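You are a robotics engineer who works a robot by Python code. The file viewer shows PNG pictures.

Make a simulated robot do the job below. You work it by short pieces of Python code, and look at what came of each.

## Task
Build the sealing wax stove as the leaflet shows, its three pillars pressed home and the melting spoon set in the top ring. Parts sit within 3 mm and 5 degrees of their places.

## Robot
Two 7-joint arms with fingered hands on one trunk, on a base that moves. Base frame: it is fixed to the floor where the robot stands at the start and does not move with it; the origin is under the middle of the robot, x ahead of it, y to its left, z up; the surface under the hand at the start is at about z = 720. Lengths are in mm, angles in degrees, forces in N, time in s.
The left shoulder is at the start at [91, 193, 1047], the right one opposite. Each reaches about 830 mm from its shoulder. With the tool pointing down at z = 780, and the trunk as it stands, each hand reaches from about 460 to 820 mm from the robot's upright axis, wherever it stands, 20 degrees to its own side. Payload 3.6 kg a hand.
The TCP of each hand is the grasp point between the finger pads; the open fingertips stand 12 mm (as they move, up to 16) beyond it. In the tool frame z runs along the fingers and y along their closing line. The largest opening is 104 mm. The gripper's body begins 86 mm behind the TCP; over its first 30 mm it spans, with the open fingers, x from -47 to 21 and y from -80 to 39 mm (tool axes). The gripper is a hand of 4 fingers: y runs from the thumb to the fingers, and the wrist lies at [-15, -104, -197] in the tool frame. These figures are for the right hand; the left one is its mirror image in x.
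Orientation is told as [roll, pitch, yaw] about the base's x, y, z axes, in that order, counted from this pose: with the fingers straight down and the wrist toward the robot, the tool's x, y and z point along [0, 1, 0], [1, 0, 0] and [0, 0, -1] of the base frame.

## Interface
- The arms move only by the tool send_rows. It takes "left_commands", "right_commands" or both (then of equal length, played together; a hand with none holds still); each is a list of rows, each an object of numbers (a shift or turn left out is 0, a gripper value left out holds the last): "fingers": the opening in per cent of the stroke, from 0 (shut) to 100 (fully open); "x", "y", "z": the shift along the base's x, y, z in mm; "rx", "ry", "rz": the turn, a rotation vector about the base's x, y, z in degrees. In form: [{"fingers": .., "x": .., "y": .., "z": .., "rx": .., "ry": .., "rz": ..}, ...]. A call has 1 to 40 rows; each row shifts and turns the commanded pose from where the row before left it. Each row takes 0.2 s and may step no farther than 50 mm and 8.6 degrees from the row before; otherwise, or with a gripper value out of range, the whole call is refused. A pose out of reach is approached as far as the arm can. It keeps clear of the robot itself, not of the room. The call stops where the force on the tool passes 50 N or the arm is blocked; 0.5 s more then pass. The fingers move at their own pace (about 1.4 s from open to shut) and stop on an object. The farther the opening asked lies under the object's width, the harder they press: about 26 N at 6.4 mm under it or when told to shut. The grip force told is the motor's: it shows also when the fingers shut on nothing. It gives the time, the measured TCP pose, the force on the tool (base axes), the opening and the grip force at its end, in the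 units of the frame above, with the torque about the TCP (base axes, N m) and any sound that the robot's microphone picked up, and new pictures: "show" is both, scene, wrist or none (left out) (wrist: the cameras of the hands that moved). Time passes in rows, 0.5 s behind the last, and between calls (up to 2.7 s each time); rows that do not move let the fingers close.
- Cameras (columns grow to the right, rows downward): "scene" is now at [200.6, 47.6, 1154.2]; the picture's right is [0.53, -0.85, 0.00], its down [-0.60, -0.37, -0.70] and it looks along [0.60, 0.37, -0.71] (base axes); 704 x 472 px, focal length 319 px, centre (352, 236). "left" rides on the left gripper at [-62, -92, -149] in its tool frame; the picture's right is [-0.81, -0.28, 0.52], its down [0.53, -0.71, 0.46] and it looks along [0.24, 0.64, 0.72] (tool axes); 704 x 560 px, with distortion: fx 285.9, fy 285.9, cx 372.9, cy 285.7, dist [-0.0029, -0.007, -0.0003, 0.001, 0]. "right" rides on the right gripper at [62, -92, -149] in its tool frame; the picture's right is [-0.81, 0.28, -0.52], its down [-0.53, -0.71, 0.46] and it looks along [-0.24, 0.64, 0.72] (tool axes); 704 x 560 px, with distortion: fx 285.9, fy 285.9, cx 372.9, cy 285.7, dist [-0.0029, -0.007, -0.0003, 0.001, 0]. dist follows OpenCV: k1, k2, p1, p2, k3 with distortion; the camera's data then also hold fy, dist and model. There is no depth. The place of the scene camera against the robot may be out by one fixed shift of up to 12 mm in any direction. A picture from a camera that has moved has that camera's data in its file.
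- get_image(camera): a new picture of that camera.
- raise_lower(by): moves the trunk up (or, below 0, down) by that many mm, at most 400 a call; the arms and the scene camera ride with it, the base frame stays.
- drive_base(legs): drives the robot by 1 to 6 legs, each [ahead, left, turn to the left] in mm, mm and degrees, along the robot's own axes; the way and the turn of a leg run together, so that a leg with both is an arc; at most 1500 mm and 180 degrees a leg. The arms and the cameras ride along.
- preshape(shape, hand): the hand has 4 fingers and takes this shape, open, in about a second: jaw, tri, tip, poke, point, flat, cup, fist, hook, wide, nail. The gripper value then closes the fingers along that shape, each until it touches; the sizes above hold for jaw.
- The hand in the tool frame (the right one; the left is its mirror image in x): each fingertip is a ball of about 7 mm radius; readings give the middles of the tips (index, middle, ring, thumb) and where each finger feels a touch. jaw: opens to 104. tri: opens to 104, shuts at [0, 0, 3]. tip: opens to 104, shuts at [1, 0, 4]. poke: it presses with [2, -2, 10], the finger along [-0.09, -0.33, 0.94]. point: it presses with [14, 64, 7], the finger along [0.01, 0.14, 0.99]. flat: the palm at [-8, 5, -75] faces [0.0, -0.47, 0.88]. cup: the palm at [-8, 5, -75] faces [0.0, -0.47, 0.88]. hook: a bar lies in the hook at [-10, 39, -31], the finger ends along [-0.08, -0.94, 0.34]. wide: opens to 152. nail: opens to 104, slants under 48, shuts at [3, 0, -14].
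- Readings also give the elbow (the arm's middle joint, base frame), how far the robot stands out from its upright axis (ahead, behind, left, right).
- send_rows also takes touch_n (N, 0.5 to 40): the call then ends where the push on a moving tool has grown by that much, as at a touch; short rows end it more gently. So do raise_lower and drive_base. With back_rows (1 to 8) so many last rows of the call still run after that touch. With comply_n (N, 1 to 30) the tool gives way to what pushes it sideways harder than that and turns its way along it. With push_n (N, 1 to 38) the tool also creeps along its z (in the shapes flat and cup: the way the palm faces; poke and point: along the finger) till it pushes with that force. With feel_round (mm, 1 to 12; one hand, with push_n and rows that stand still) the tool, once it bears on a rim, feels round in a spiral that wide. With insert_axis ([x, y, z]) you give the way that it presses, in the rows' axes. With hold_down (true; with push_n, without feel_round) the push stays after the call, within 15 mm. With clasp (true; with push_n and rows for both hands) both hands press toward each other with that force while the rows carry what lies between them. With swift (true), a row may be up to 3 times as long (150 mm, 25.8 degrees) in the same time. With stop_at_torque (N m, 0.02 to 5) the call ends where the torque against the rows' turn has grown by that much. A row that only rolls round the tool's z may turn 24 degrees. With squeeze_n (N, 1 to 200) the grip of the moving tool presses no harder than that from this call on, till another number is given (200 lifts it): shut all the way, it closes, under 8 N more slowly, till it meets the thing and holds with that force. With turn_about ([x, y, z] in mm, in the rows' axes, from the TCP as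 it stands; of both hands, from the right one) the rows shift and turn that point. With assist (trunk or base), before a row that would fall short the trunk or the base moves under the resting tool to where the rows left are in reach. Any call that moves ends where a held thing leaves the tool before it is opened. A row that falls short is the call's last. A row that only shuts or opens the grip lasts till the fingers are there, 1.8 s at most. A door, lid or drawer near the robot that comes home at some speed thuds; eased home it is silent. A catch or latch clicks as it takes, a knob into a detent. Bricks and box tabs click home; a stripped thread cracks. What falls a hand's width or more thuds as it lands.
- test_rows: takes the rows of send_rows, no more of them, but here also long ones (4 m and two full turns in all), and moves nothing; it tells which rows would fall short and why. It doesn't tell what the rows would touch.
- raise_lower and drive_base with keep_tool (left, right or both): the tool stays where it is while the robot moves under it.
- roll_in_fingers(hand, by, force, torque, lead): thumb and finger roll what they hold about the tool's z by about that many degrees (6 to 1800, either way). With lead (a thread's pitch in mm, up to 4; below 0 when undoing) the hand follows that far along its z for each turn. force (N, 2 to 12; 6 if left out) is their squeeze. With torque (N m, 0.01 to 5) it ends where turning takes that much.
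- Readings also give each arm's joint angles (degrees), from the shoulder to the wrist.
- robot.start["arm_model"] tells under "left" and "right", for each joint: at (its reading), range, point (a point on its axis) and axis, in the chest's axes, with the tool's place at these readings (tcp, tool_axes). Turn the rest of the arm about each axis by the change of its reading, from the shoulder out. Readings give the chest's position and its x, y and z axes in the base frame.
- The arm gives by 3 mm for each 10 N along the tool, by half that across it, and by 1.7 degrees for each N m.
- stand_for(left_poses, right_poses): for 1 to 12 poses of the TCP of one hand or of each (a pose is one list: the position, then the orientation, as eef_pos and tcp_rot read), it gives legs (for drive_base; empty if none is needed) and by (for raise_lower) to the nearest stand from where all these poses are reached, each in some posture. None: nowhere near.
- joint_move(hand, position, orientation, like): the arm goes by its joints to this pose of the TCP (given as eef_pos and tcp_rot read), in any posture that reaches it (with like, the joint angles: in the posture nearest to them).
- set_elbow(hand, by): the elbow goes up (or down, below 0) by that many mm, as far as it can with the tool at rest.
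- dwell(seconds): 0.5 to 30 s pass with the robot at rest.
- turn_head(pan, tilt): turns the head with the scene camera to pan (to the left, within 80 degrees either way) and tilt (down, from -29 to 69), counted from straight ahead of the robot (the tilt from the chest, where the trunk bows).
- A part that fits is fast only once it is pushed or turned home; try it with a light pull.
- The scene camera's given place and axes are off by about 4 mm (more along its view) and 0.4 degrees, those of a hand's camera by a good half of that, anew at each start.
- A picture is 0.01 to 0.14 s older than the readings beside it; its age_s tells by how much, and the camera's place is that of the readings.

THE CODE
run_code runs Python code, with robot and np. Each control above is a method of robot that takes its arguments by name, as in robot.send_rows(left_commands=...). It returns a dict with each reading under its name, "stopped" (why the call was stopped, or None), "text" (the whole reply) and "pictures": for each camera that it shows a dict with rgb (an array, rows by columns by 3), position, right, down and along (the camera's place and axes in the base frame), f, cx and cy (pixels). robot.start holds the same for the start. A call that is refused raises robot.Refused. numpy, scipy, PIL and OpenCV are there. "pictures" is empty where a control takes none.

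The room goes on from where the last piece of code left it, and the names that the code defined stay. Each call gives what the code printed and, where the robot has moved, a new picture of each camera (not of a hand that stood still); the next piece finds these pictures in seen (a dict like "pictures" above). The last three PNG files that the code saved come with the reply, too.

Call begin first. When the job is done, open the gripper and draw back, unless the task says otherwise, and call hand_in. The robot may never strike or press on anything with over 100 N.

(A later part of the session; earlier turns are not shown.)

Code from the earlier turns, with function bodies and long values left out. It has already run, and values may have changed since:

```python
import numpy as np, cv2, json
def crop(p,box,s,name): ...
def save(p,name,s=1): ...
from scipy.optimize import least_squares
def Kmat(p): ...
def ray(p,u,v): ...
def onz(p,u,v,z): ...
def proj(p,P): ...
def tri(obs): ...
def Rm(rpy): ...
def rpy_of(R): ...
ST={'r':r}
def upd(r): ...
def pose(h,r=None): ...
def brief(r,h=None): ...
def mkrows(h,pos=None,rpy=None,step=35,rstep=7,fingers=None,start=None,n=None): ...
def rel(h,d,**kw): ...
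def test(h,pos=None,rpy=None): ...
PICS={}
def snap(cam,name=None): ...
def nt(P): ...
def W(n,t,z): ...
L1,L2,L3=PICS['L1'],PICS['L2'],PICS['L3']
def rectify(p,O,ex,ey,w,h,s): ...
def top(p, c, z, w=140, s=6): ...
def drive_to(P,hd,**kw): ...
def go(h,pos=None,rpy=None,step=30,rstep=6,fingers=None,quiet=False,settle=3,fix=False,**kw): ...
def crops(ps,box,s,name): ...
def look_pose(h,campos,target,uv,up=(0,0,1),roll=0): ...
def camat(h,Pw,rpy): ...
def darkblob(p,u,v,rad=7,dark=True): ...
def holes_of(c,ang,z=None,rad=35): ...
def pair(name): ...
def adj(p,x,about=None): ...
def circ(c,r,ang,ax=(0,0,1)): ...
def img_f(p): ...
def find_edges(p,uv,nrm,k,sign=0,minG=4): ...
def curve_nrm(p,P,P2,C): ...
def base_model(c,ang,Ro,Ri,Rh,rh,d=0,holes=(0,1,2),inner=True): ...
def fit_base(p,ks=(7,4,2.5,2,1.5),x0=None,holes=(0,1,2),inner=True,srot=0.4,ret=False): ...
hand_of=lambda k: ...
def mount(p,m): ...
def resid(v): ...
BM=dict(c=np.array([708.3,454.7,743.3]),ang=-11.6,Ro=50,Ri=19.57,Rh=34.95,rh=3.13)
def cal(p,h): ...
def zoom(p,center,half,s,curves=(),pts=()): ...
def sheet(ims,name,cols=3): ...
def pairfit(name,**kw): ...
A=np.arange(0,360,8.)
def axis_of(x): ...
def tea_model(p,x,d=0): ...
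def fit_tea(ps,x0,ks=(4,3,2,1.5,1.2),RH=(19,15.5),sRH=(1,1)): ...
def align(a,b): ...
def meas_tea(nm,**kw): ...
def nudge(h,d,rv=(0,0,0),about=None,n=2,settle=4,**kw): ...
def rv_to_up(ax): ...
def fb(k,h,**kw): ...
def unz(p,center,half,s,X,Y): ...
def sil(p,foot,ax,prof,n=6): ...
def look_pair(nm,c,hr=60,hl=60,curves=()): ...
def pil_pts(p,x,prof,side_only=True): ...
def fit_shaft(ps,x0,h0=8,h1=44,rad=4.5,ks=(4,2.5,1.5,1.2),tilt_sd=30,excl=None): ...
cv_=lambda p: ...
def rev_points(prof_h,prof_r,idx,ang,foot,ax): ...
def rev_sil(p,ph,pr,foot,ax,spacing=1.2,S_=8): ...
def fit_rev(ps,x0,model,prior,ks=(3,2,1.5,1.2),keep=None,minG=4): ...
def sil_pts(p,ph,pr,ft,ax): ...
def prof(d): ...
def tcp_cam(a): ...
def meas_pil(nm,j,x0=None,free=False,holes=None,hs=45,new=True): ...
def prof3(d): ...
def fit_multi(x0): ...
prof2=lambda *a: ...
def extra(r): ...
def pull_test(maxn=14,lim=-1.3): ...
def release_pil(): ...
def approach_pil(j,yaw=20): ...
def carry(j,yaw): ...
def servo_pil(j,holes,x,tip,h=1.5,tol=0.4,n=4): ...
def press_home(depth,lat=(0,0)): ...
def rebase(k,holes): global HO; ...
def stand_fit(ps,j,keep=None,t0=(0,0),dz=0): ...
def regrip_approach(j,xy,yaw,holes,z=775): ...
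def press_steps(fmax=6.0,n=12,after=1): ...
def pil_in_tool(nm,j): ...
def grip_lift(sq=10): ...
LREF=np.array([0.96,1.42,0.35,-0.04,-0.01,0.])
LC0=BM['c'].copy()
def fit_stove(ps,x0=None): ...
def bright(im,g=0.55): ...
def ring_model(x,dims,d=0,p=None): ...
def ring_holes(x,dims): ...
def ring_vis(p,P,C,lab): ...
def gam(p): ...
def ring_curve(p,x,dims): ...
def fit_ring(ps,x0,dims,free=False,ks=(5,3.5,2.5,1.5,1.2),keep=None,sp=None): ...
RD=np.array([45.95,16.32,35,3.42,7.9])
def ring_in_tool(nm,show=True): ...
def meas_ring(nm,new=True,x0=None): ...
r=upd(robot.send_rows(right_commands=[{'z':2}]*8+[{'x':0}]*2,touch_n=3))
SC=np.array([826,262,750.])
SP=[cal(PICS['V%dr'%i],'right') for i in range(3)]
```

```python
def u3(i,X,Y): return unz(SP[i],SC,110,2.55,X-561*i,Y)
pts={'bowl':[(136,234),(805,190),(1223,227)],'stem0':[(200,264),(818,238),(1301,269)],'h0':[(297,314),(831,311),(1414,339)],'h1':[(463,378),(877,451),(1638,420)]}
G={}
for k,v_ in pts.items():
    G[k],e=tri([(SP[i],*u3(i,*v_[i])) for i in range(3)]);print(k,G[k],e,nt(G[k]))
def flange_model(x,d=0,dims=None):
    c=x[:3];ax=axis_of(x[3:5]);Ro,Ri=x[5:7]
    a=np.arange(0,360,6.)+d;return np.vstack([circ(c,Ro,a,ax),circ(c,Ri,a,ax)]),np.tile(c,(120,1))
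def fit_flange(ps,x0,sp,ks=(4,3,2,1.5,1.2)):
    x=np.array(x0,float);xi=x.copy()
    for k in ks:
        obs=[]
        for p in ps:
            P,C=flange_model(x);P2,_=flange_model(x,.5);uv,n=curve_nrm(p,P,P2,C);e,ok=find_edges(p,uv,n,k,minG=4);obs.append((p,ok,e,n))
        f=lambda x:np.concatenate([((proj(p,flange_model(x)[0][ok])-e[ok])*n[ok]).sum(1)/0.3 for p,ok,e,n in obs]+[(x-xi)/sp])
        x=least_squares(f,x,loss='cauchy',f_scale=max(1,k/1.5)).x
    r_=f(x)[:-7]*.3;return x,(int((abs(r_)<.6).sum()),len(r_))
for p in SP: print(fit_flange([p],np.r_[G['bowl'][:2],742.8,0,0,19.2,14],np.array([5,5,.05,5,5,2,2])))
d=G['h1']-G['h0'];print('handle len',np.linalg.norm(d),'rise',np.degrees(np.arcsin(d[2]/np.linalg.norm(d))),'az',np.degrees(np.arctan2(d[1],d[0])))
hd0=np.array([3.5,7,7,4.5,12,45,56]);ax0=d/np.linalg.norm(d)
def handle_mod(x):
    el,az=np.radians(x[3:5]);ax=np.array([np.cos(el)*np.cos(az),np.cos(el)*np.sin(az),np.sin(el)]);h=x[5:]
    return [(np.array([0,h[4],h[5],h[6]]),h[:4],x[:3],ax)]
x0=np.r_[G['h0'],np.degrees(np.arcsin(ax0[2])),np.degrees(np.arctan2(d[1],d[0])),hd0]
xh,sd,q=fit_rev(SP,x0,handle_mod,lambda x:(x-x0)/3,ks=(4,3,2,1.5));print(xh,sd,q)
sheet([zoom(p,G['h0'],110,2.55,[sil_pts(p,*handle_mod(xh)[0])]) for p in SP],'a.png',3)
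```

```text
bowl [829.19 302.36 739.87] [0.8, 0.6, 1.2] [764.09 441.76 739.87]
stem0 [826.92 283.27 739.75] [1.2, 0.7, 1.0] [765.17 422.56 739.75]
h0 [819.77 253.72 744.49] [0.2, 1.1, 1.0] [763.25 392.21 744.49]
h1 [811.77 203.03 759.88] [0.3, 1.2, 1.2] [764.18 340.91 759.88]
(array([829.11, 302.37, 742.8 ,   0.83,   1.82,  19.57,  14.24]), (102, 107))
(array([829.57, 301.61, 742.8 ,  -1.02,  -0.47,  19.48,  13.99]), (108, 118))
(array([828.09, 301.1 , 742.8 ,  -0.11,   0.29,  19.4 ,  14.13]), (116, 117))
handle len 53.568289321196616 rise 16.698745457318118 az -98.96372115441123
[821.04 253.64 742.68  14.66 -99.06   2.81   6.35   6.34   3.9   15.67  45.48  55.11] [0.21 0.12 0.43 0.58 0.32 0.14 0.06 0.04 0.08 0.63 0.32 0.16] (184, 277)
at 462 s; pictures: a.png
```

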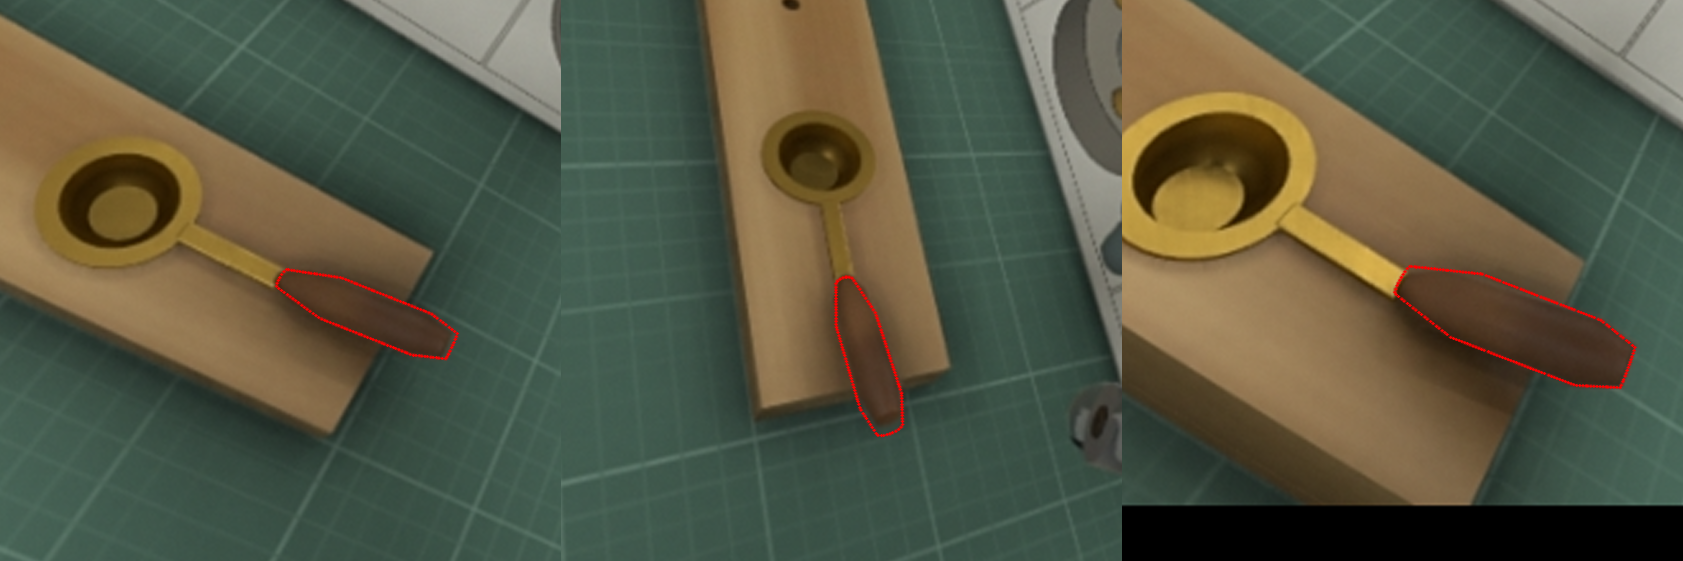

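```python
FC=np.array([828.9,301.7,742.7]);SP2=[]
for p in SP:
    x,q=fit_flange([p],np.r_[FC,0,0,19.5,14.1],np.array([5,5,1.0,.3,.3,.02,1]));print(x,q)
    SP2.append(adj(p,np.r_[FC-x[:3],0,0,0]))
for k,v_ in pts.items():
    G[k],e=tri([(SP2[i],*u3(i,*v_[i])) for i in range(3)]);print(k,G[k],e)
d=G['h1']-G['h0'];ax0=d/np.linalg.norm(d)
x0=np.r_[G['h0'],np.degrees(np.arcsin(ax0[2])),np.degrees(np.arctan2(d[1],d[0])),[3.5,6.3,6.3,4,14,45,54]]
xh,sd,q=fit_rev(SP2,x0,handle_mod,lambda x:(x-x0)/3,ks=(3,2,1.5));print(xh,sd,q)
bl=adj(cal(PICS['V0l'],'left'),LREF,LC0)
sheet([zoom(p,G['h0'],110,2.55,[sil_pts(p,*handle_mod(xh)[0])]) for p in SP2]+[zoom(bl,G['h0'],40,7,[sil_pts(bl,*handle_mod(xh)[0]),circ(FC,19.5,A)]),zoom(cal(PICS['G0l'],'left'),G['h0'],40,7,[sil_pts(cal(PICS['G0l'],'left'),*handle_mod(xh)[0]),circ(FC,19.5,A)]),zoom(cal(L2,'left'),G['h0'],100,2.8,[sil_pts(cal(L2,'left'),*handle_mod(xh)[0]),circ(FC,19.5,A)])],'a.png',3)
```

```text
[828.91 302.25 743.4    0.1    1.37  19.5   14.17] (99, 108)
[829.59 301.61 742.87  -0.31  -0.1   19.5   14.03] (104, 118)
[828.64 301.21 741.94  -0.05   0.19  19.5   14.2 ] (115, 117)
bowl [828.51 302.   741.25] [0.2, 0.1, 0.3]
stem0 [826.3  283.03 741.  ] [0.7, 0.3, 0.3]
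h0 [819.25 253.65 745.58] [0.4, 0.5, 0.4]
h1 [811.34 203.18 760.82] [0.1, 0.6, 0.5]
[ 820.63  254.01  742.53   18.78 -100.14    2.31    5.4     6.32    3.84    7.22   45.43   55.15] [0.11 0.1  0.25 0.38 0.2  0.12 0.05 0.03 0.08 0.28 0.27 0.12] (278, 303)
at 462 s; pictures: a.png
```

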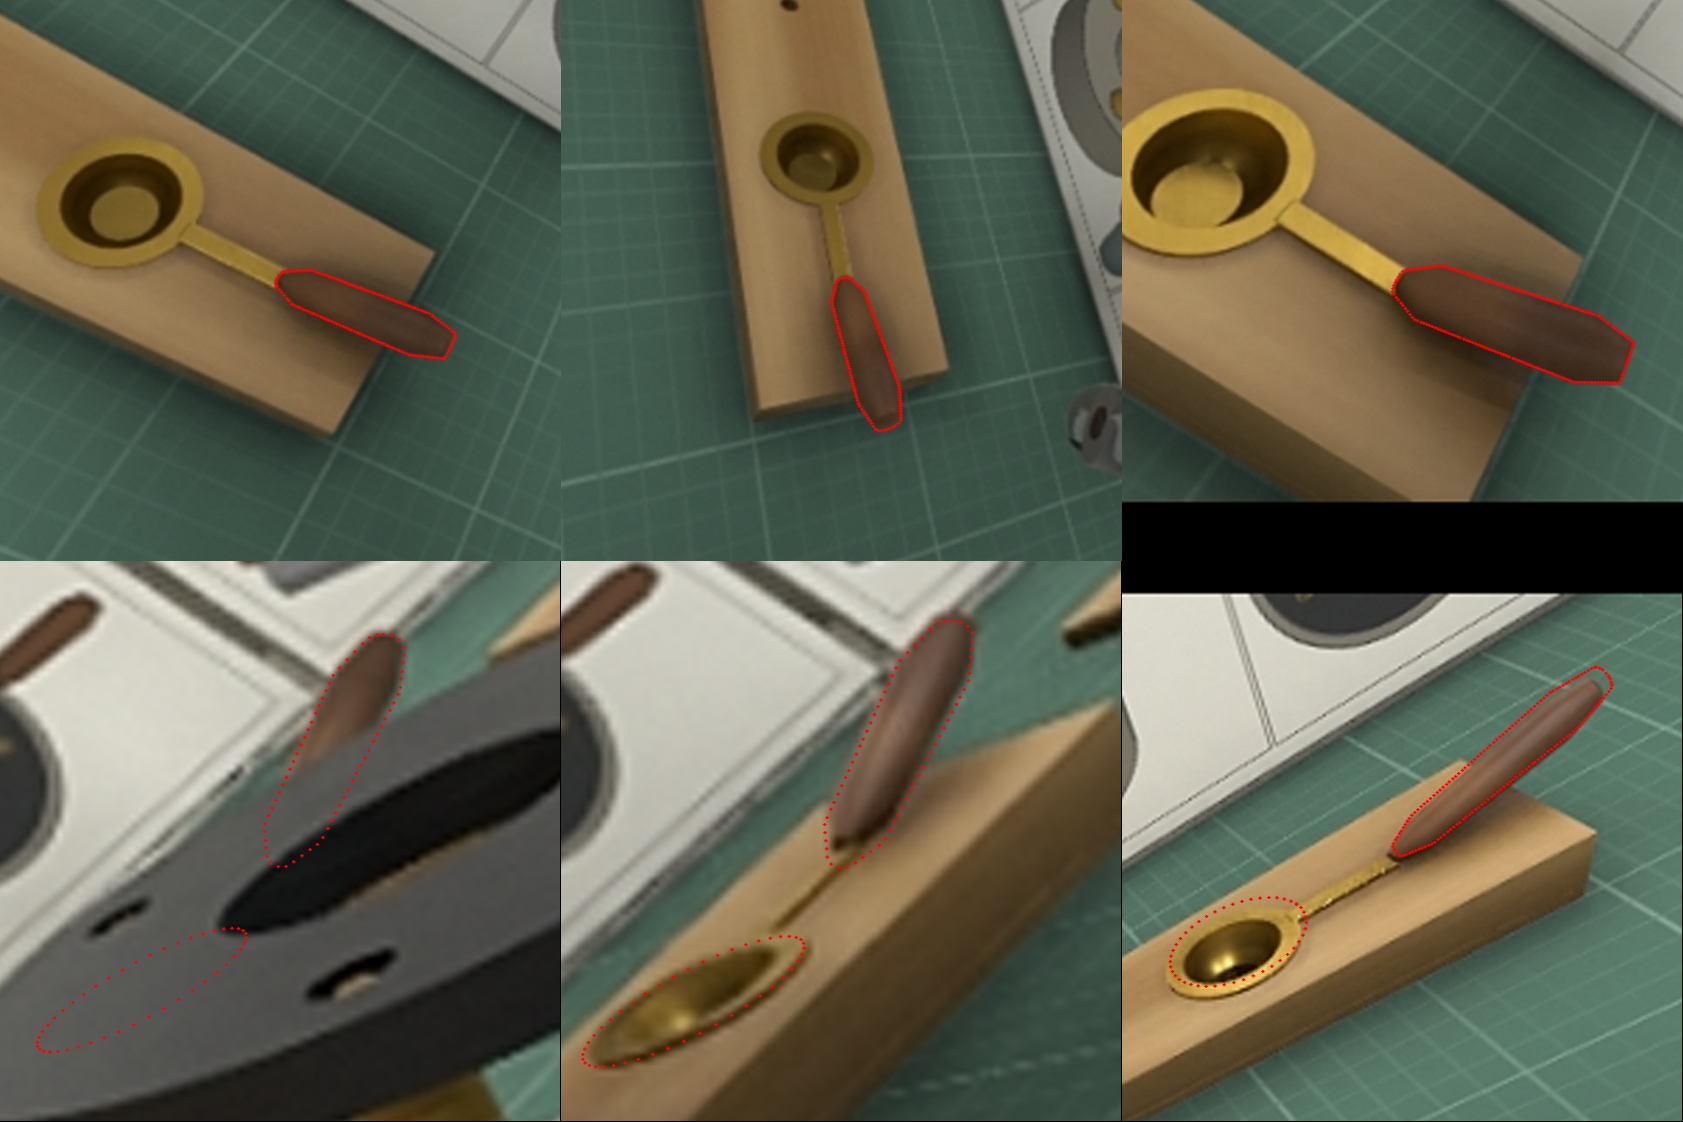

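```python
h0=np.array([820.0,253.7,745.3]);el,az=np.radians([16.5,-99.6]);hax=np.array([np.cos(el)*np.cos(az),np.cos(el)*np.sin(az),np.sin(el)])
rpyS=[-16.5,0,-9.6];RS=Rm(rpyS);print(RS[:,0],-hax)
PS=h0+hax*31-RS@np.array([0,-0.3,3.0]);print(PS)
go('right',[820,215,850],[-8,0,-9.6],step=20,quiet=True)
test('right',PS,rpyS)
rpyP=[-16.5,0,-16.66];RP_=Rm(rpyP);PPl=BM['c']+[0,0,55.6]-RP_@(RS.T@(FC-PS));print(PPl)
test('right',PPl,rpyP)
go('right',PS-RS[:,2]*45,rpyS,step=12,fingers=30)
print(ST['r']['right_joint angles'],ST['r']['right_fingertips'])
def spoon_in_tool(nm):
    pair(nm);a=cal(PICS[nm+'r'],'right')
    x,q=fit_flange([a],np.r_[FC,0,0,19.5,14.15],np.array([5,5,1.0,.3,.3,.02,.05]))
    a=adj(a,np.r_[FC-x[:3],0,0,0]);t,R=tcp_cam(a);o=R.T@(h0+hax*31-t);print('cam shift',FC-x[:3],q,'grip point in tool',o,R.T@hax)
    tips=np.array([t+R@np.array(f) for f in ST['r']['right_fingertips']])
    hm=(np.array([0,7.2,44,54]),np.array([3,5.5,6.3,3.9]),h0,hax)
    sheet([zoom(a,h0,120,3.3,[sil_pts(a,*hm),circ(FC,19.5,A),(tips,(0,255,0))]),zoom(seen['scene'] if 0 else snap('scene'),h0+hax*31,50,8)],'a.png',2)
    return o,R
o,R=spoon_in_tool('W0')
```

```text
[ 0.16  0.95 -0.28] [ 0.16  0.95 -0.28]
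[815.48 225.18 756.98]
every row is in reach
right fingertips at the last pose, as now bent (base frame): [[839.0, 228.0, 750.0], [836.0, 211.0, 755.0], [807.0, 218.0, 817.0], [793.0, 227.0, 754.0]]
[680.74 381.38 813.18]
every row is in reach
right fingertips at the last pose, as now bent (base frame): [[704.0, 381.0, 806.0], [699.0, 365.0, 811.0], [672.0, 375.0, 873.0], [658.0, 386.0, 809.0]]
right t 465.7 pos [817.2, 235.6, 800.2] rot [-16.7, -0.1, -9.8] F [-0.2, 1.3, -0.7] T [0.01, 0.0, -0.01] w 31.9 gf 0.1 stop None
[96.6, 38.1, -59.4, 94.7, 31.3, -86.6, 38.9] [[9.7, 21.5, 4.3], [-9.5, 22.3, 2.9], [-25.3, -6.4, -56.6], [0.1, -23.0, 3.2]]
cam shift [-1.62  0.53  0.31] (111, 120) grip point in tool [ 0.5  -0.08 47.68] [-1.  0.  0.]
at 466 s; pictures: scene, right, a.png
```

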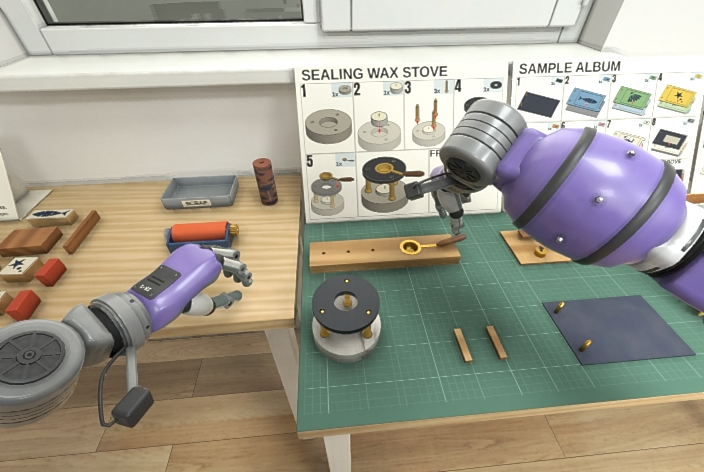

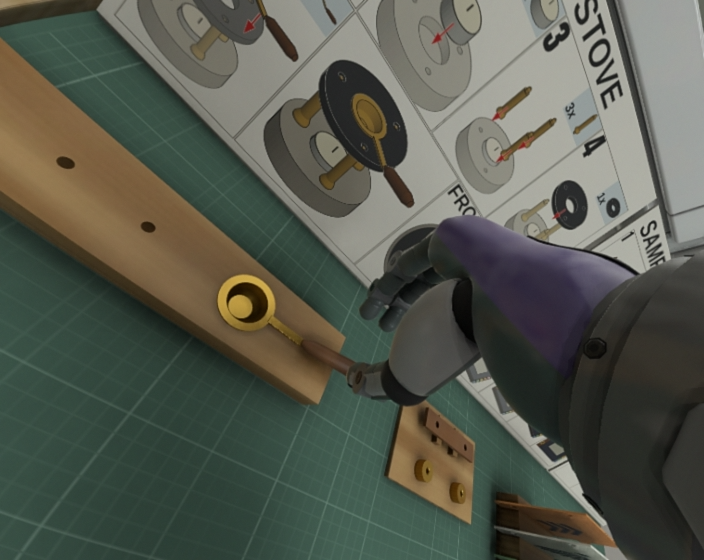

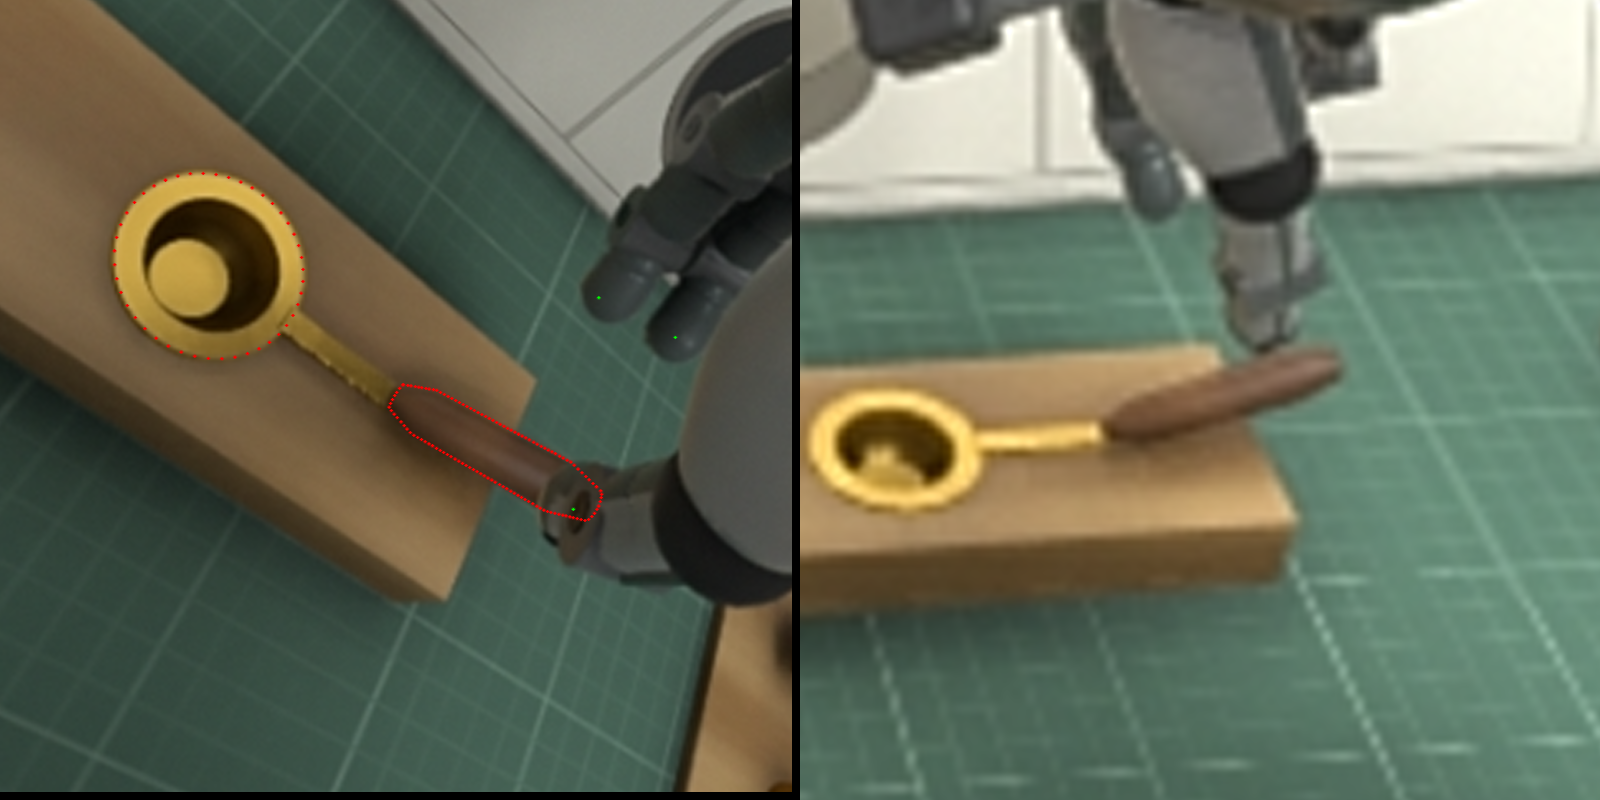

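```python
d=R@(o-np.array([0,-0.5,3.2+8]));nudge('right',d,n=6,settle=3)
o,R=spoon_in_tool('W1')
d=R@(o-np.array([0,-0.5,3.2]))
r=upd(robot.send_rows(right_commands=[dict(x=d[0]/7,y=d[1]/7,z=d[2]/7)]*7+[{'x':0}]*4,touch_n=2.5));brief(r,'right');print(r.get('right_touch'))
o,R=spoon_in_tool('W2')
```

```text
right t 468.1 pos [815.9, 226.3, 765.2] rot [-16.7, -0.1, -9.8] F [-0.1, 0.8, 0.2] T [-0.01, -0.01, 0.01] w 31.9 gf 0.1 stop None
cam shift [0.68 0.42 0.11] (110, 114) grip point in tool [ 0.66 -0.69 10.41] [-1. -0.  0.]
right t 471.0 pos [815.8, 225.6, 758.9] rot [-16.7, -0.1, -9.8] F [0.1, 0.7, -0.5] T [-0.02, -0.01, -0.01] w 31.9 gf 0.0 stop None
None
cam shift [1.18 0.53 0.41] (109, 112) grip point in tool [-0.46 -0.49  3.89] [-1.    0.    0.01]
at 472 s; pictures: scene, right, a.png
```

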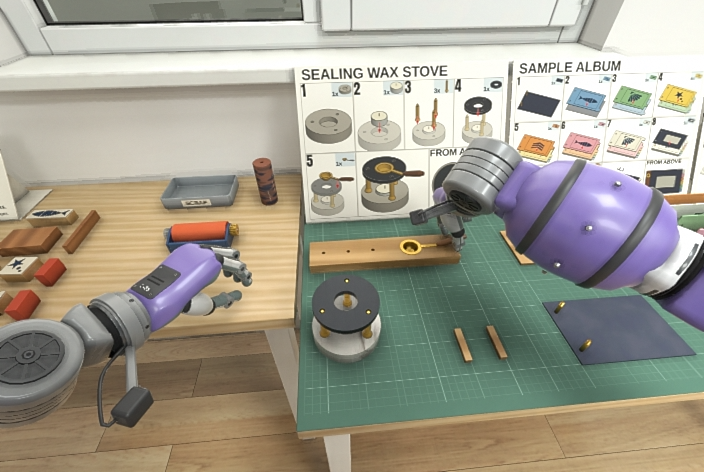

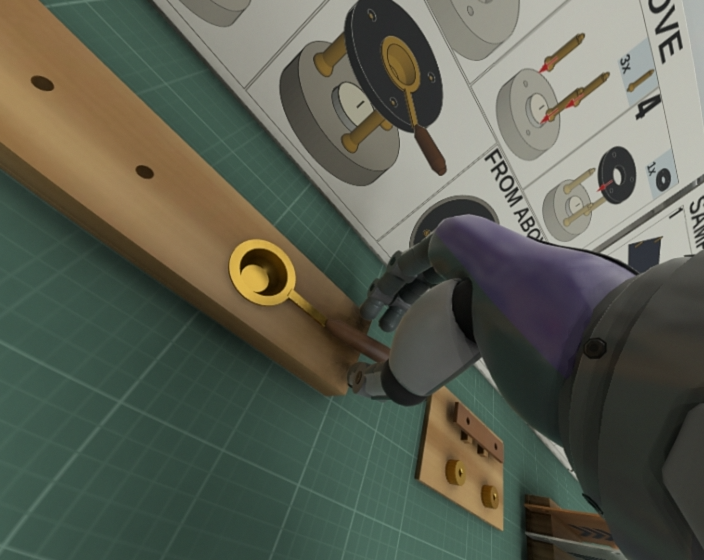

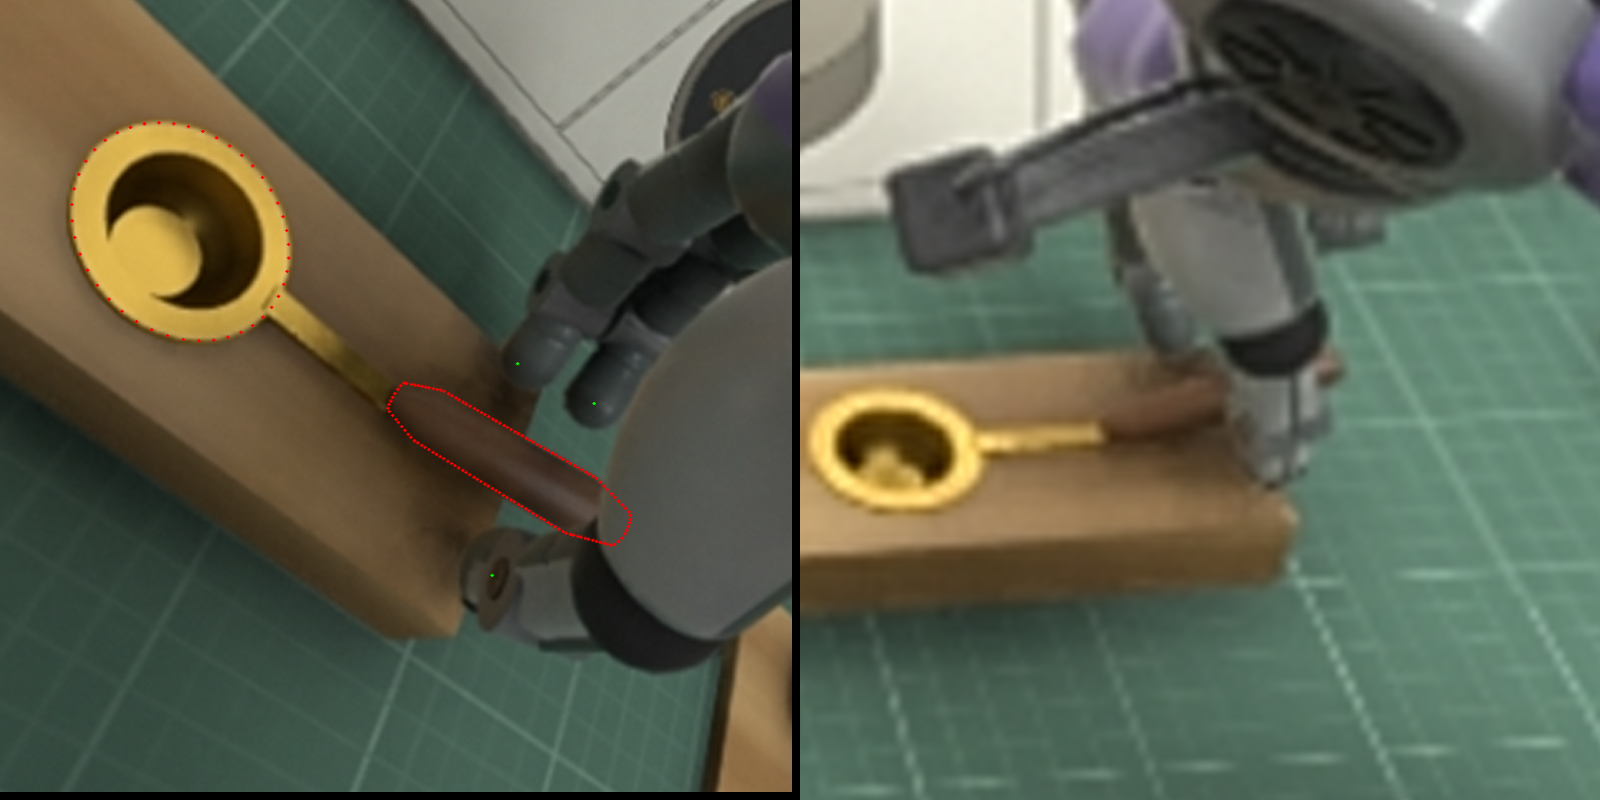

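```python
nudge('right',R@np.array([0,0,1.1]),n=1)
r=upd(robot.send_rows(right_commands=[{'fingers':0}]+[{'x':0}]*10,squeeze_n=7))
brief(r,'right');print(r['right_fingertips'],r.get('right_touch'),r.get('right_mean force'),extra(r))
a0=snap('right','W3r')
tc=r.get('right_touch')
if tc and tc[0] and tc[1] and tc[3]:
    r=upd(robot.send_rows(right_commands=[{'z':1.5}]*14+[{'x':0}]*5,touch_n=4));brief(r,'right');print(r['right_fingertips'],r.get('right_touch'),r.get('right_mean force'),extra(r))
pair('W4')
crops([a0,PICS['W4r']],(200,210,440,420),3.4,'a.png')
```

```text
right t 472.6 pos [813.9, 224.3, 755.9] rot [-16.7, -0.1, -9.8] F [-0.6, -0.3, 0.0] T [0.0, 0.0, 0.01] w 31.9 gf 0.0 stop None
right t 476.0 pos [813.9, 224.3, 755.9] rot [-16.7, -0.1, -9.8] F [-0.1, 0.0, -0.3] T [0.03, 0.01, 0.0] w 6.2 gf 7.9 stop None
[[9.1, 8.2, 4.3], [-8.6, 9.0, 4.1], [-25.7, -4.4, -66.2], [0.3, -14.2, 3.4]] [[8.7, 3.4, 3.0], [-9.4, 4.6, 2.1], None, [0.3, -8.9, 2.9]] [0.01, 0.15, 0.07] []
right t 480.0 pos [815.1, 225.1, 777.2] rot [-16.7, -0.1, -9.8] F [-0.6, -0.2, 0.2] T [0.0, 0.01, 0.0] w 6.2 gf 7.2 stop None
[[9.1, 8.2, 4.3], [-8.6, 9.0, 4.1], [-25.7, -4.4, -66.2], [0.3, -14.2, 3.4]] [[9.2, 2.5, 2.9], [-9.4, 3.6, 3.9], None, [0.2, -8.9, 3.2]] [0.08, -0.11, -0.24] []
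at 481 s; pictures: scene, right, a.png
```

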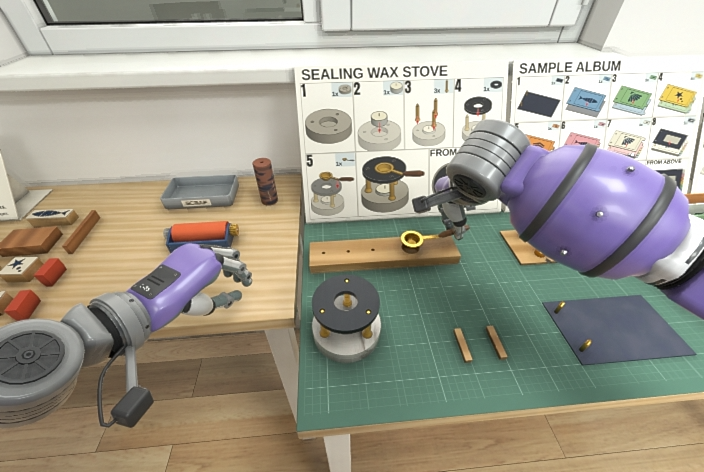

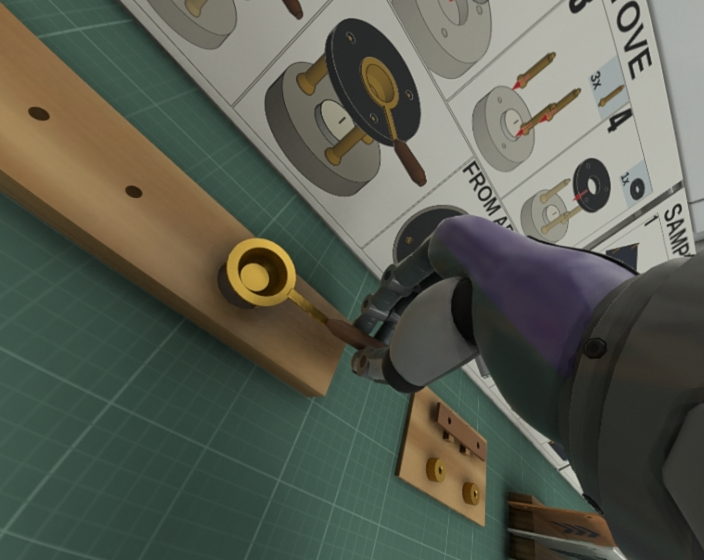

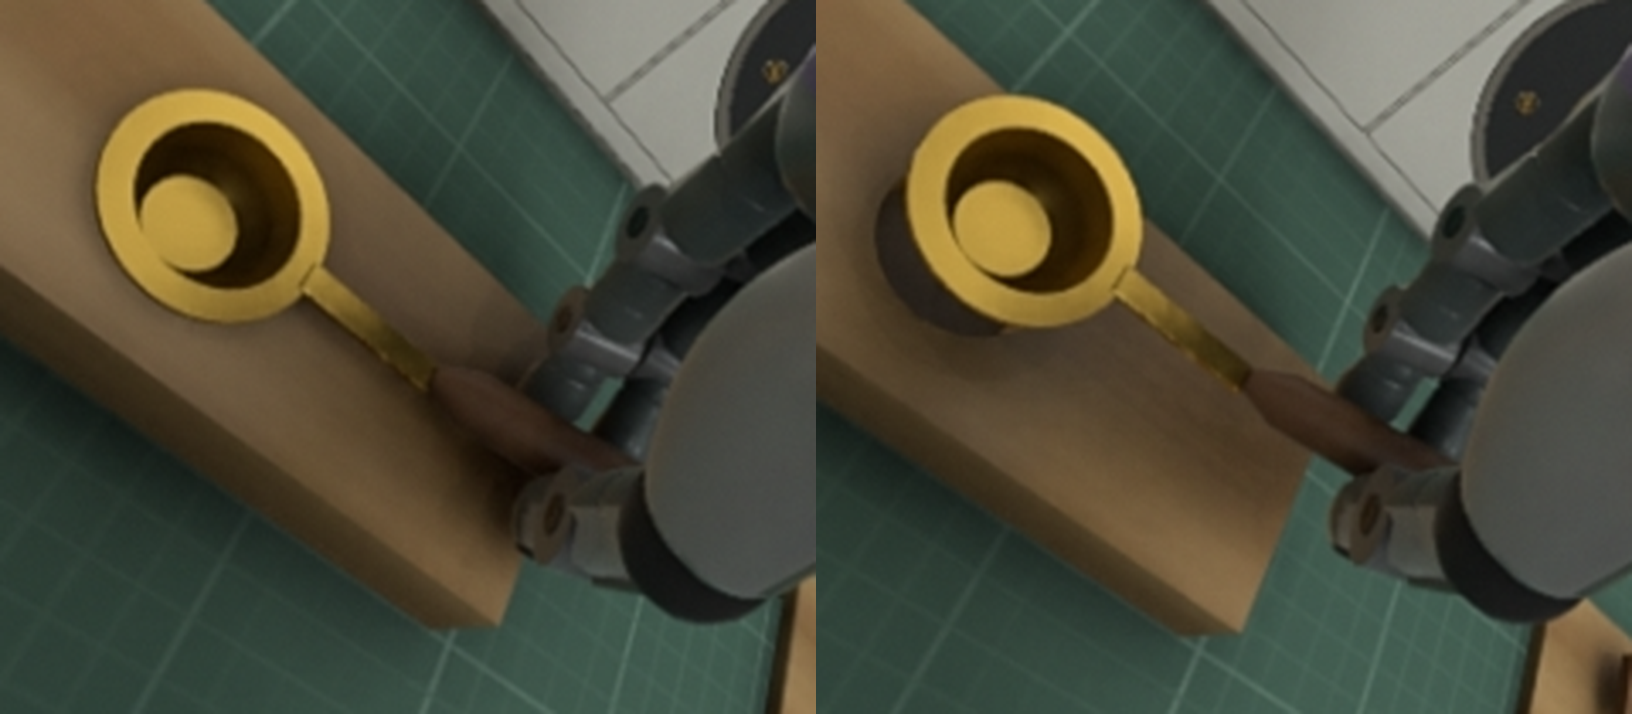

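```python
a=cal(PICS['W4r'],'right');t,R=tcp_cam(a)
x,q=fit_flange([a],np.r_[FC+[0,0,21],0,0,19.5,14.15],np.array([5,5,5,5,5,.02,.05]));print(x,q)
SG=dict(c=R.T@(x[:3]-t),u=R.T@axis_of(x[3:5]));print(SG)
RT=BM['c']+[0,0,54.05]
go('right',[812,225,860],None,step=8,quiet=True,settle=0)
P=RT+[0,0,1.5+25]-RP_@SG['c']
go('right',np.r_[P[:2],860],rpyP,step=10,quiet=True)
go('right',P,rpyP,step=5);print(ST['r'].get('right_touch'))
RXS=np.r_[RT+[0.1,0.05,0],0,0,BM['ang']+0.25]
def stem_az(ps,x,az0):
    """direction of the flat stem from its two edges"""
    def pts(v):
        ax=axis_of(x[3:5]);d=np.array([np.cos(np.radians(v[0])),np.sin(np.radians(v[0])),0]);d-=ax*(d@ax);d/=np.linalg.norm(d);s=np.cross(ax,d)
        L=np.arange(23,45,1.);C=x[:3]+np.outer(L,d)+np.outer(0.5+(L-20)*v[2],ax)
        return np.vstack([C+s*v[1],C-s*v[1]]),np.vstack([C,C]),d
    v=np.array([az0,3.5,0.07]);vi=v.copy()
    for k in (3,2,1.5):
        obs=[]
        for p in ps:
            P,C,d=pts(v);uv,n=curve_nrm(p,P,P+d*.5,C);e,ok=find_edges(p,uv,n,k,minG=4);obs.append((p,ok,e,n))
        f=lambda v:np.concatenate([((proj(p,pts(v)[0][ok])-e[ok])*n[ok]).sum(1)/0.3 for p,ok,e,n in obs]+[(v-vi)/[5,.5,.05]])
        v=least_squares(f,v,loss='cauchy',f_scale=1.5).x
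    return v,pts(v)[0]
print('stem in rack',stem_az(SP2,np.r_[FC,0,0],-99.6)[0])
def cam_on_ring(p,keep=None):
    x,sd,q=fit_ring([p],RXS,RD,sp=[3,3,3,.05,.05,.1],ks=(3,2,1.5,1.2),keep=keep);return adj(p,np.r_[RXS[:3]-x[:3],0,0,0]),RXS[:3]-x[:3],q
def meas_spoon(nm,new=True,x0=None):
    if new: pair(nm)
    a,da,qa=cam_on_ring(cal(PICS[nm+'r'],'right'),keep=lambda ip,p,P,uv,lab:(lab!=1)&(lab!=3))
    b=fit_base(adj(cal(PICS[nm+'l'],'left'),LREF,LC0),ks=(3,2,1.5),srot=0.03,holes=(),inner=False)
    t,R=tcp_cam(a)
    if x0 is None: u=R@SG['u'];x0=np.r_[t+R@SG['c'],np.degrees(np.arctan(u[:2]/u[2]))]
    x,q=fit_flange([a,b],np.r_[x0,19.5,14.15],np.array([5,5,5,5,5,.02,.05]))
    v,SPt=stem_az([a],x,BM['ang']-90)
    SG.update(c=R.T@(x[:3]-t),u=R.T@axis_of(x[3:5]))
    print('cams',da,qa,b['x'],b['fit']);print('flange-rel',x[:3]-RT,'tilt',x[3:5],q,'stem',v,'daz',round(v[0]-(BM['ang']-90),2),'in tool',SG['c'])
    cv_=lambda p:[flange_model(x)[0],SPt,(ring_curve(p,RXS,RD),(0,0,255))]
    sheet([bright(zoom(a,x[:3]-[0,15,5],125,3.12,cv_(a)),.75),bright(zoom(b,x[:3]-[0,15,5],110,3.55,cv_(b)),.75)],'a.png',2)
    return x,v
x,v_=meas_spoon('X0')
```

```text
[828.68 301.91 764.02  -4.53   1.91  19.5   14.11] (115, 120)
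{'c': array([78.35, -1.13, -9.52]), 'u': array([-0.27, -0.08, -0.96])}
right t 489.9 pos [682.2, 381.8, 837.9] rot [-16.4, -0.1, -16.8] F [-0.4, 0.1, 0.1] T [-0.02, 0.02, 0.0] w 6.9 gf 7.0 stop None
[[9.2, 4.4, 3.1], [-8.6, 4.5, 3.3], None, [-0.2, -8.1, 3.0]]
stem in rack [-100.05    2.93   -0.02]
cams [-0.76  0.82 -0.04] (115, 118) [-0.14 -0.03  0.01 -0.    0.   -0.  ] (55, 90, 0.14)
flange-rel [ 0.79  1.65 27.26] tilt [-3.34  1.89] (201, 223) stem [-107.08    3.14   -0.02] daz -0.42 in tool [78.61 -0.01 -8.98]
at 490 s; pictures: scene, right, a.png
```

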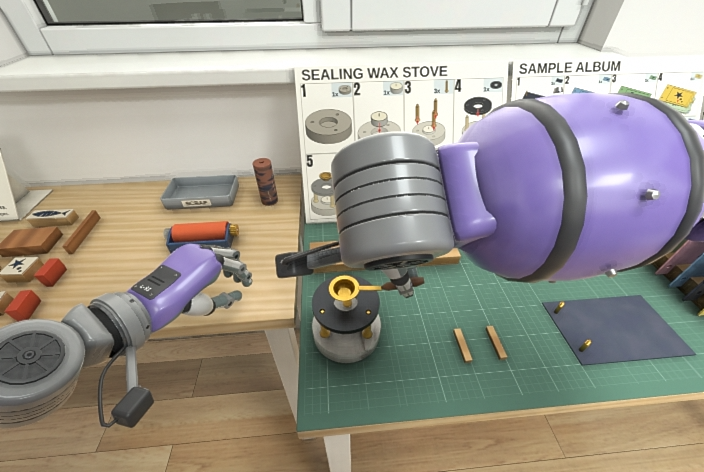

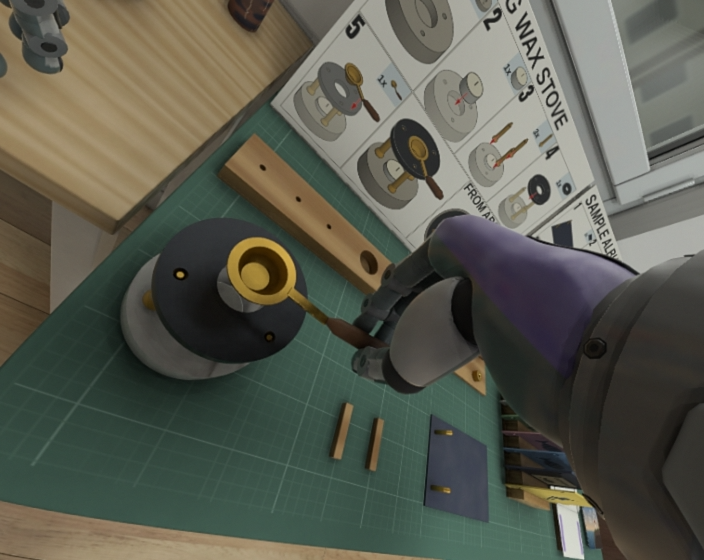

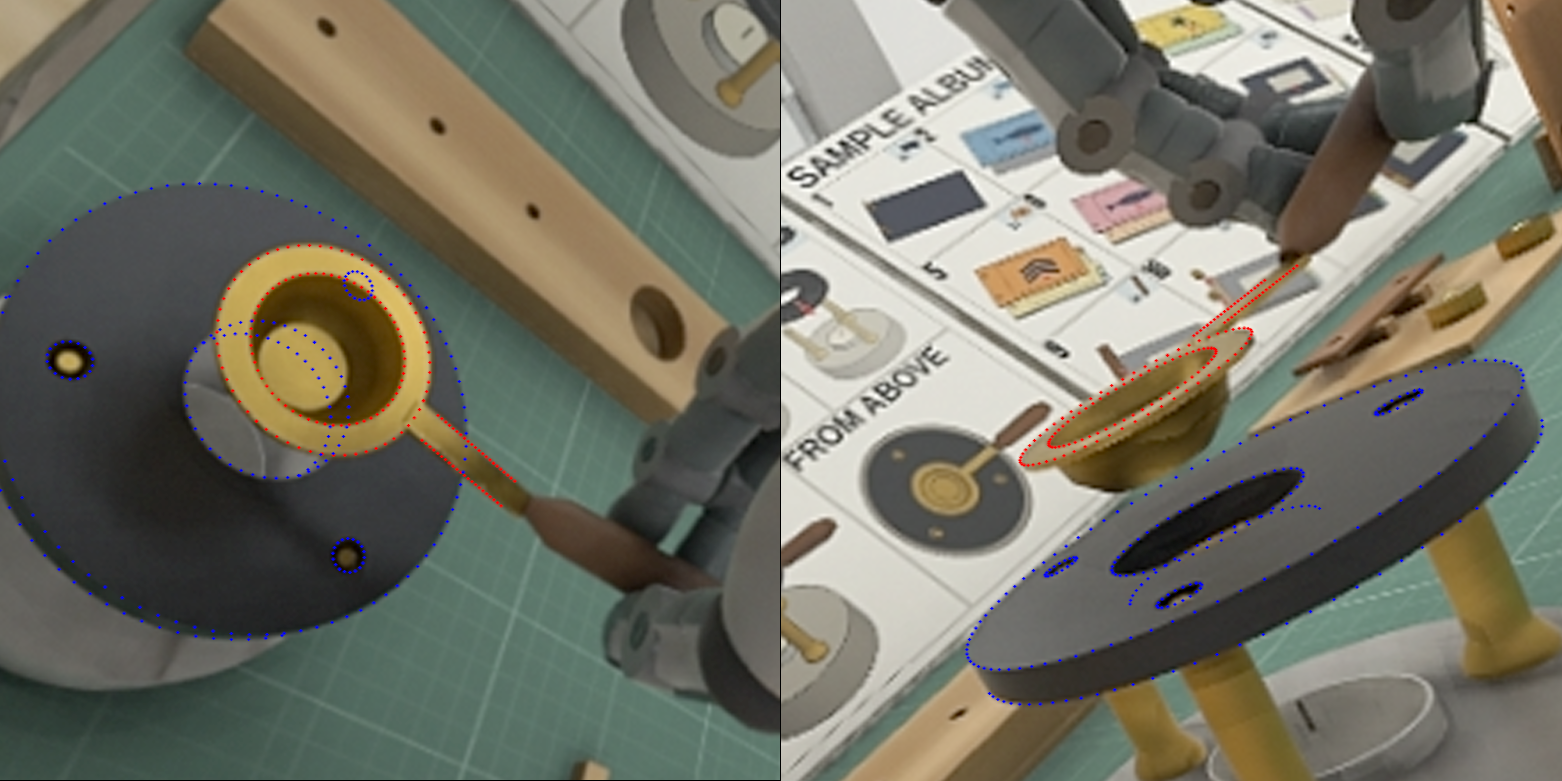

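```python
nudge('right',RT+[0,0,12]-x[:3],rv_to_up(axis_of(x[3:5]))+[0,0,0.4],about=x[:3],n=6)
x,v_=meas_spoon('X1')
rv=rv_to_up(axis_of(x[3:5])) if np.hypot(*x[3:5])>1 else np.zeros(3)
e=RT+[0,0,x[2]-RT[2]]-x[:3]
if np.hypot(*e[:2])>0.6 or np.any(rv): nudge('right',e,rv,about=x[:3],n=2)
nudge('right',[0,0,4.5-(x[2]-RT[2])],n=7,touch_n=2.5)
x,v_=meas_spoon('X2')
```

```text
right t 492.6 pos [681.7, 378.6, 821.4] rot [-15.8, 3.9, -16.6] F [0.1, -0.1, 1.3] T [-0.02, -0.01, -0.01] w 6.8 gf 6.7 stop None
cams [-0.77 -0.1   0.35] (94, 103) [-0.09 -0.06  0.   -0.01  0.    0.  ] (55, 90, 0.17)
flange-rel [-0.59 -1.34 10.21] tilt [-1.53  1.89] (216, 226) stem [-106.23    3.07   -0.04] daz 0.43 in tool [79.02  0.01 -7.38]
right t 494.4 pos [682.6, 379.2, 819.3] rot [-14.2, 5.8, -16.3] F [0.2, -0.5, -0.6] T [-0.01, -0.02, 0.0] w 6.8 gf 7.0 stop None
right t 496.8 pos [683.0, 380.9, 814.9] rot [-14.2, 5.7, -16.3] F [0.1, -0.3, -0.2] T [-0.03, -0.01, 0.02] w 6.8 gf 7.3 stop None
cams [-0.11 -0.15  1.25] (125, 127) [-0.12  0.03 -0.01 -0.    0.   -0.  ] (52, 90, 0.16)
flange-rel [0.4  0.49 5.24] tilt [-0.17 -0.01] (228, 235) stem [-107.      3.08    0.02] daz -0.34 in tool [79.04  0.   -7.34]
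at 497 s; pictures: scene, right, a.png
```

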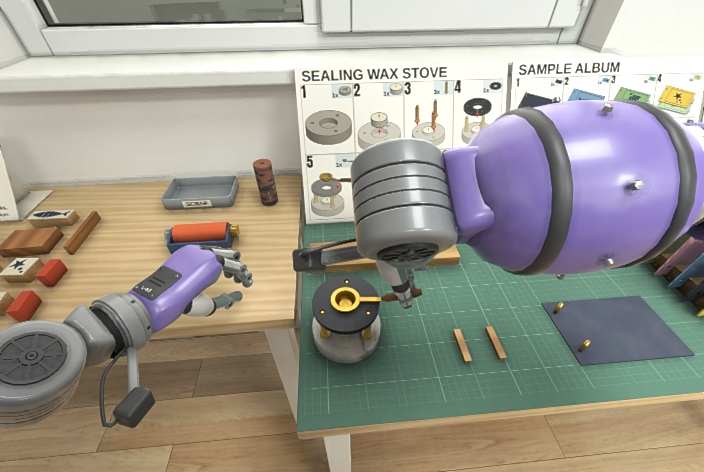

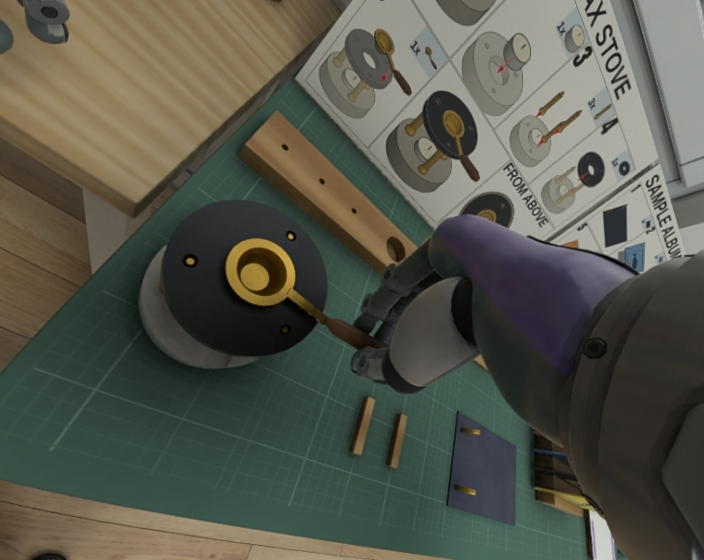

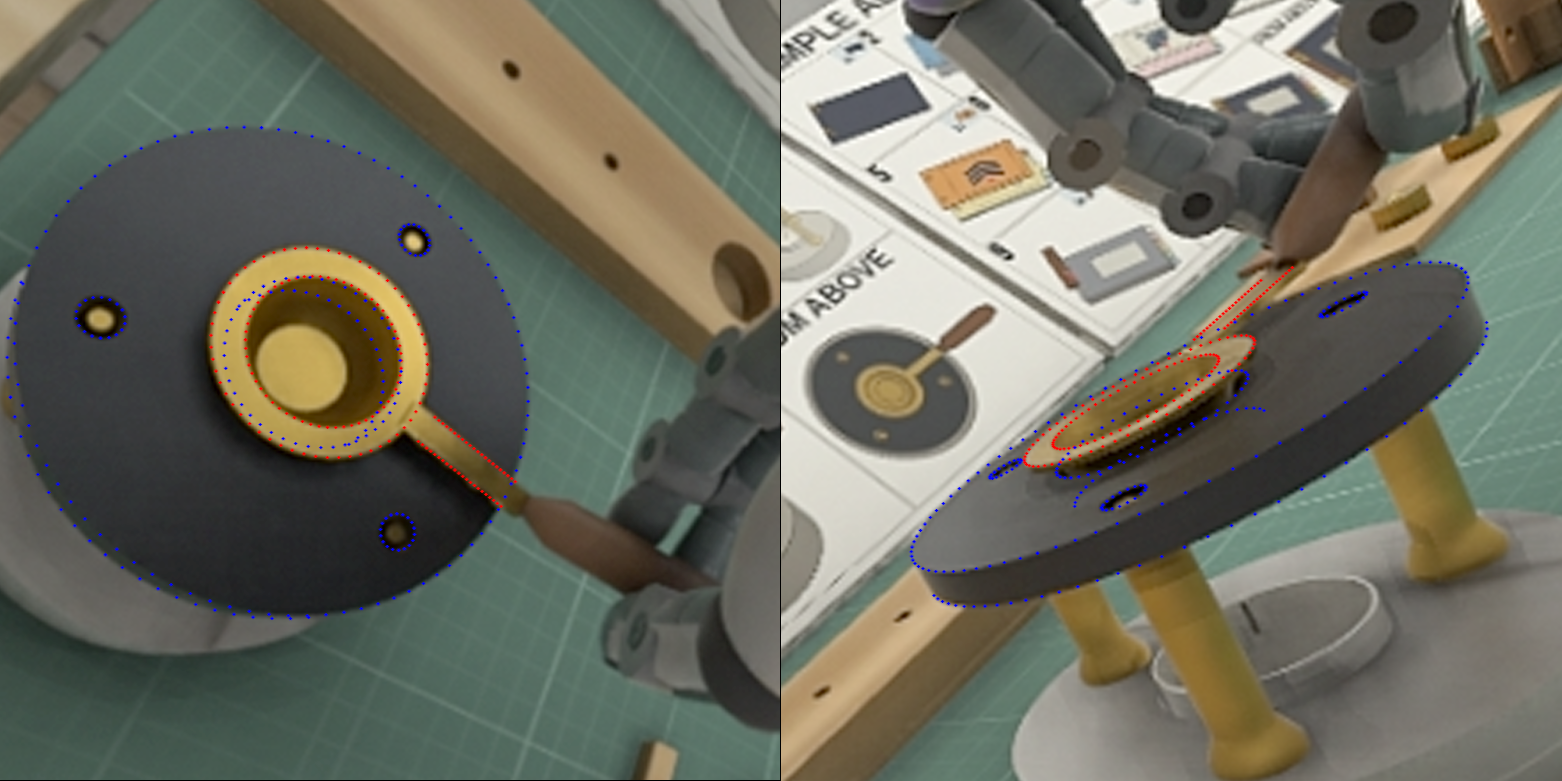

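```python
r=upd(robot.send_rows(right_commands=[{'z':-0.62,'x':-0.05,'y':-0.05}]*6+[{'x':0}]*4,touch_n=2));brief(r,'right');print(r.get('right_mean force'),extra(r))
x,v_=meas_spoon('X3')
```

```text
right t 499.5 pos [681.7, 379.0, 811.3] rot [-14.2, 5.7, -16.3] F [0.3, 0.5, -0.2] T [-0.01, 0.03, -0.01] w 7.4 gf 6.8 stop None
[-0.02, 0.01, 0.09] []
cams [ 1.47 -0.25  0.21] (125, 127) [-0.12 -0.01 -0.01 -0.   -0.   -0.  ] (53, 90, 0.15)
flange-rel [ 1.19 -0.9   2.08] tilt [ 1.53 -0.89] (228, 235) stem [-108.08    3.01    0.04] daz -1.42 in tool [78.9   2.14 -7.64]
at 500 s; pictures: scene, right, a.png
```

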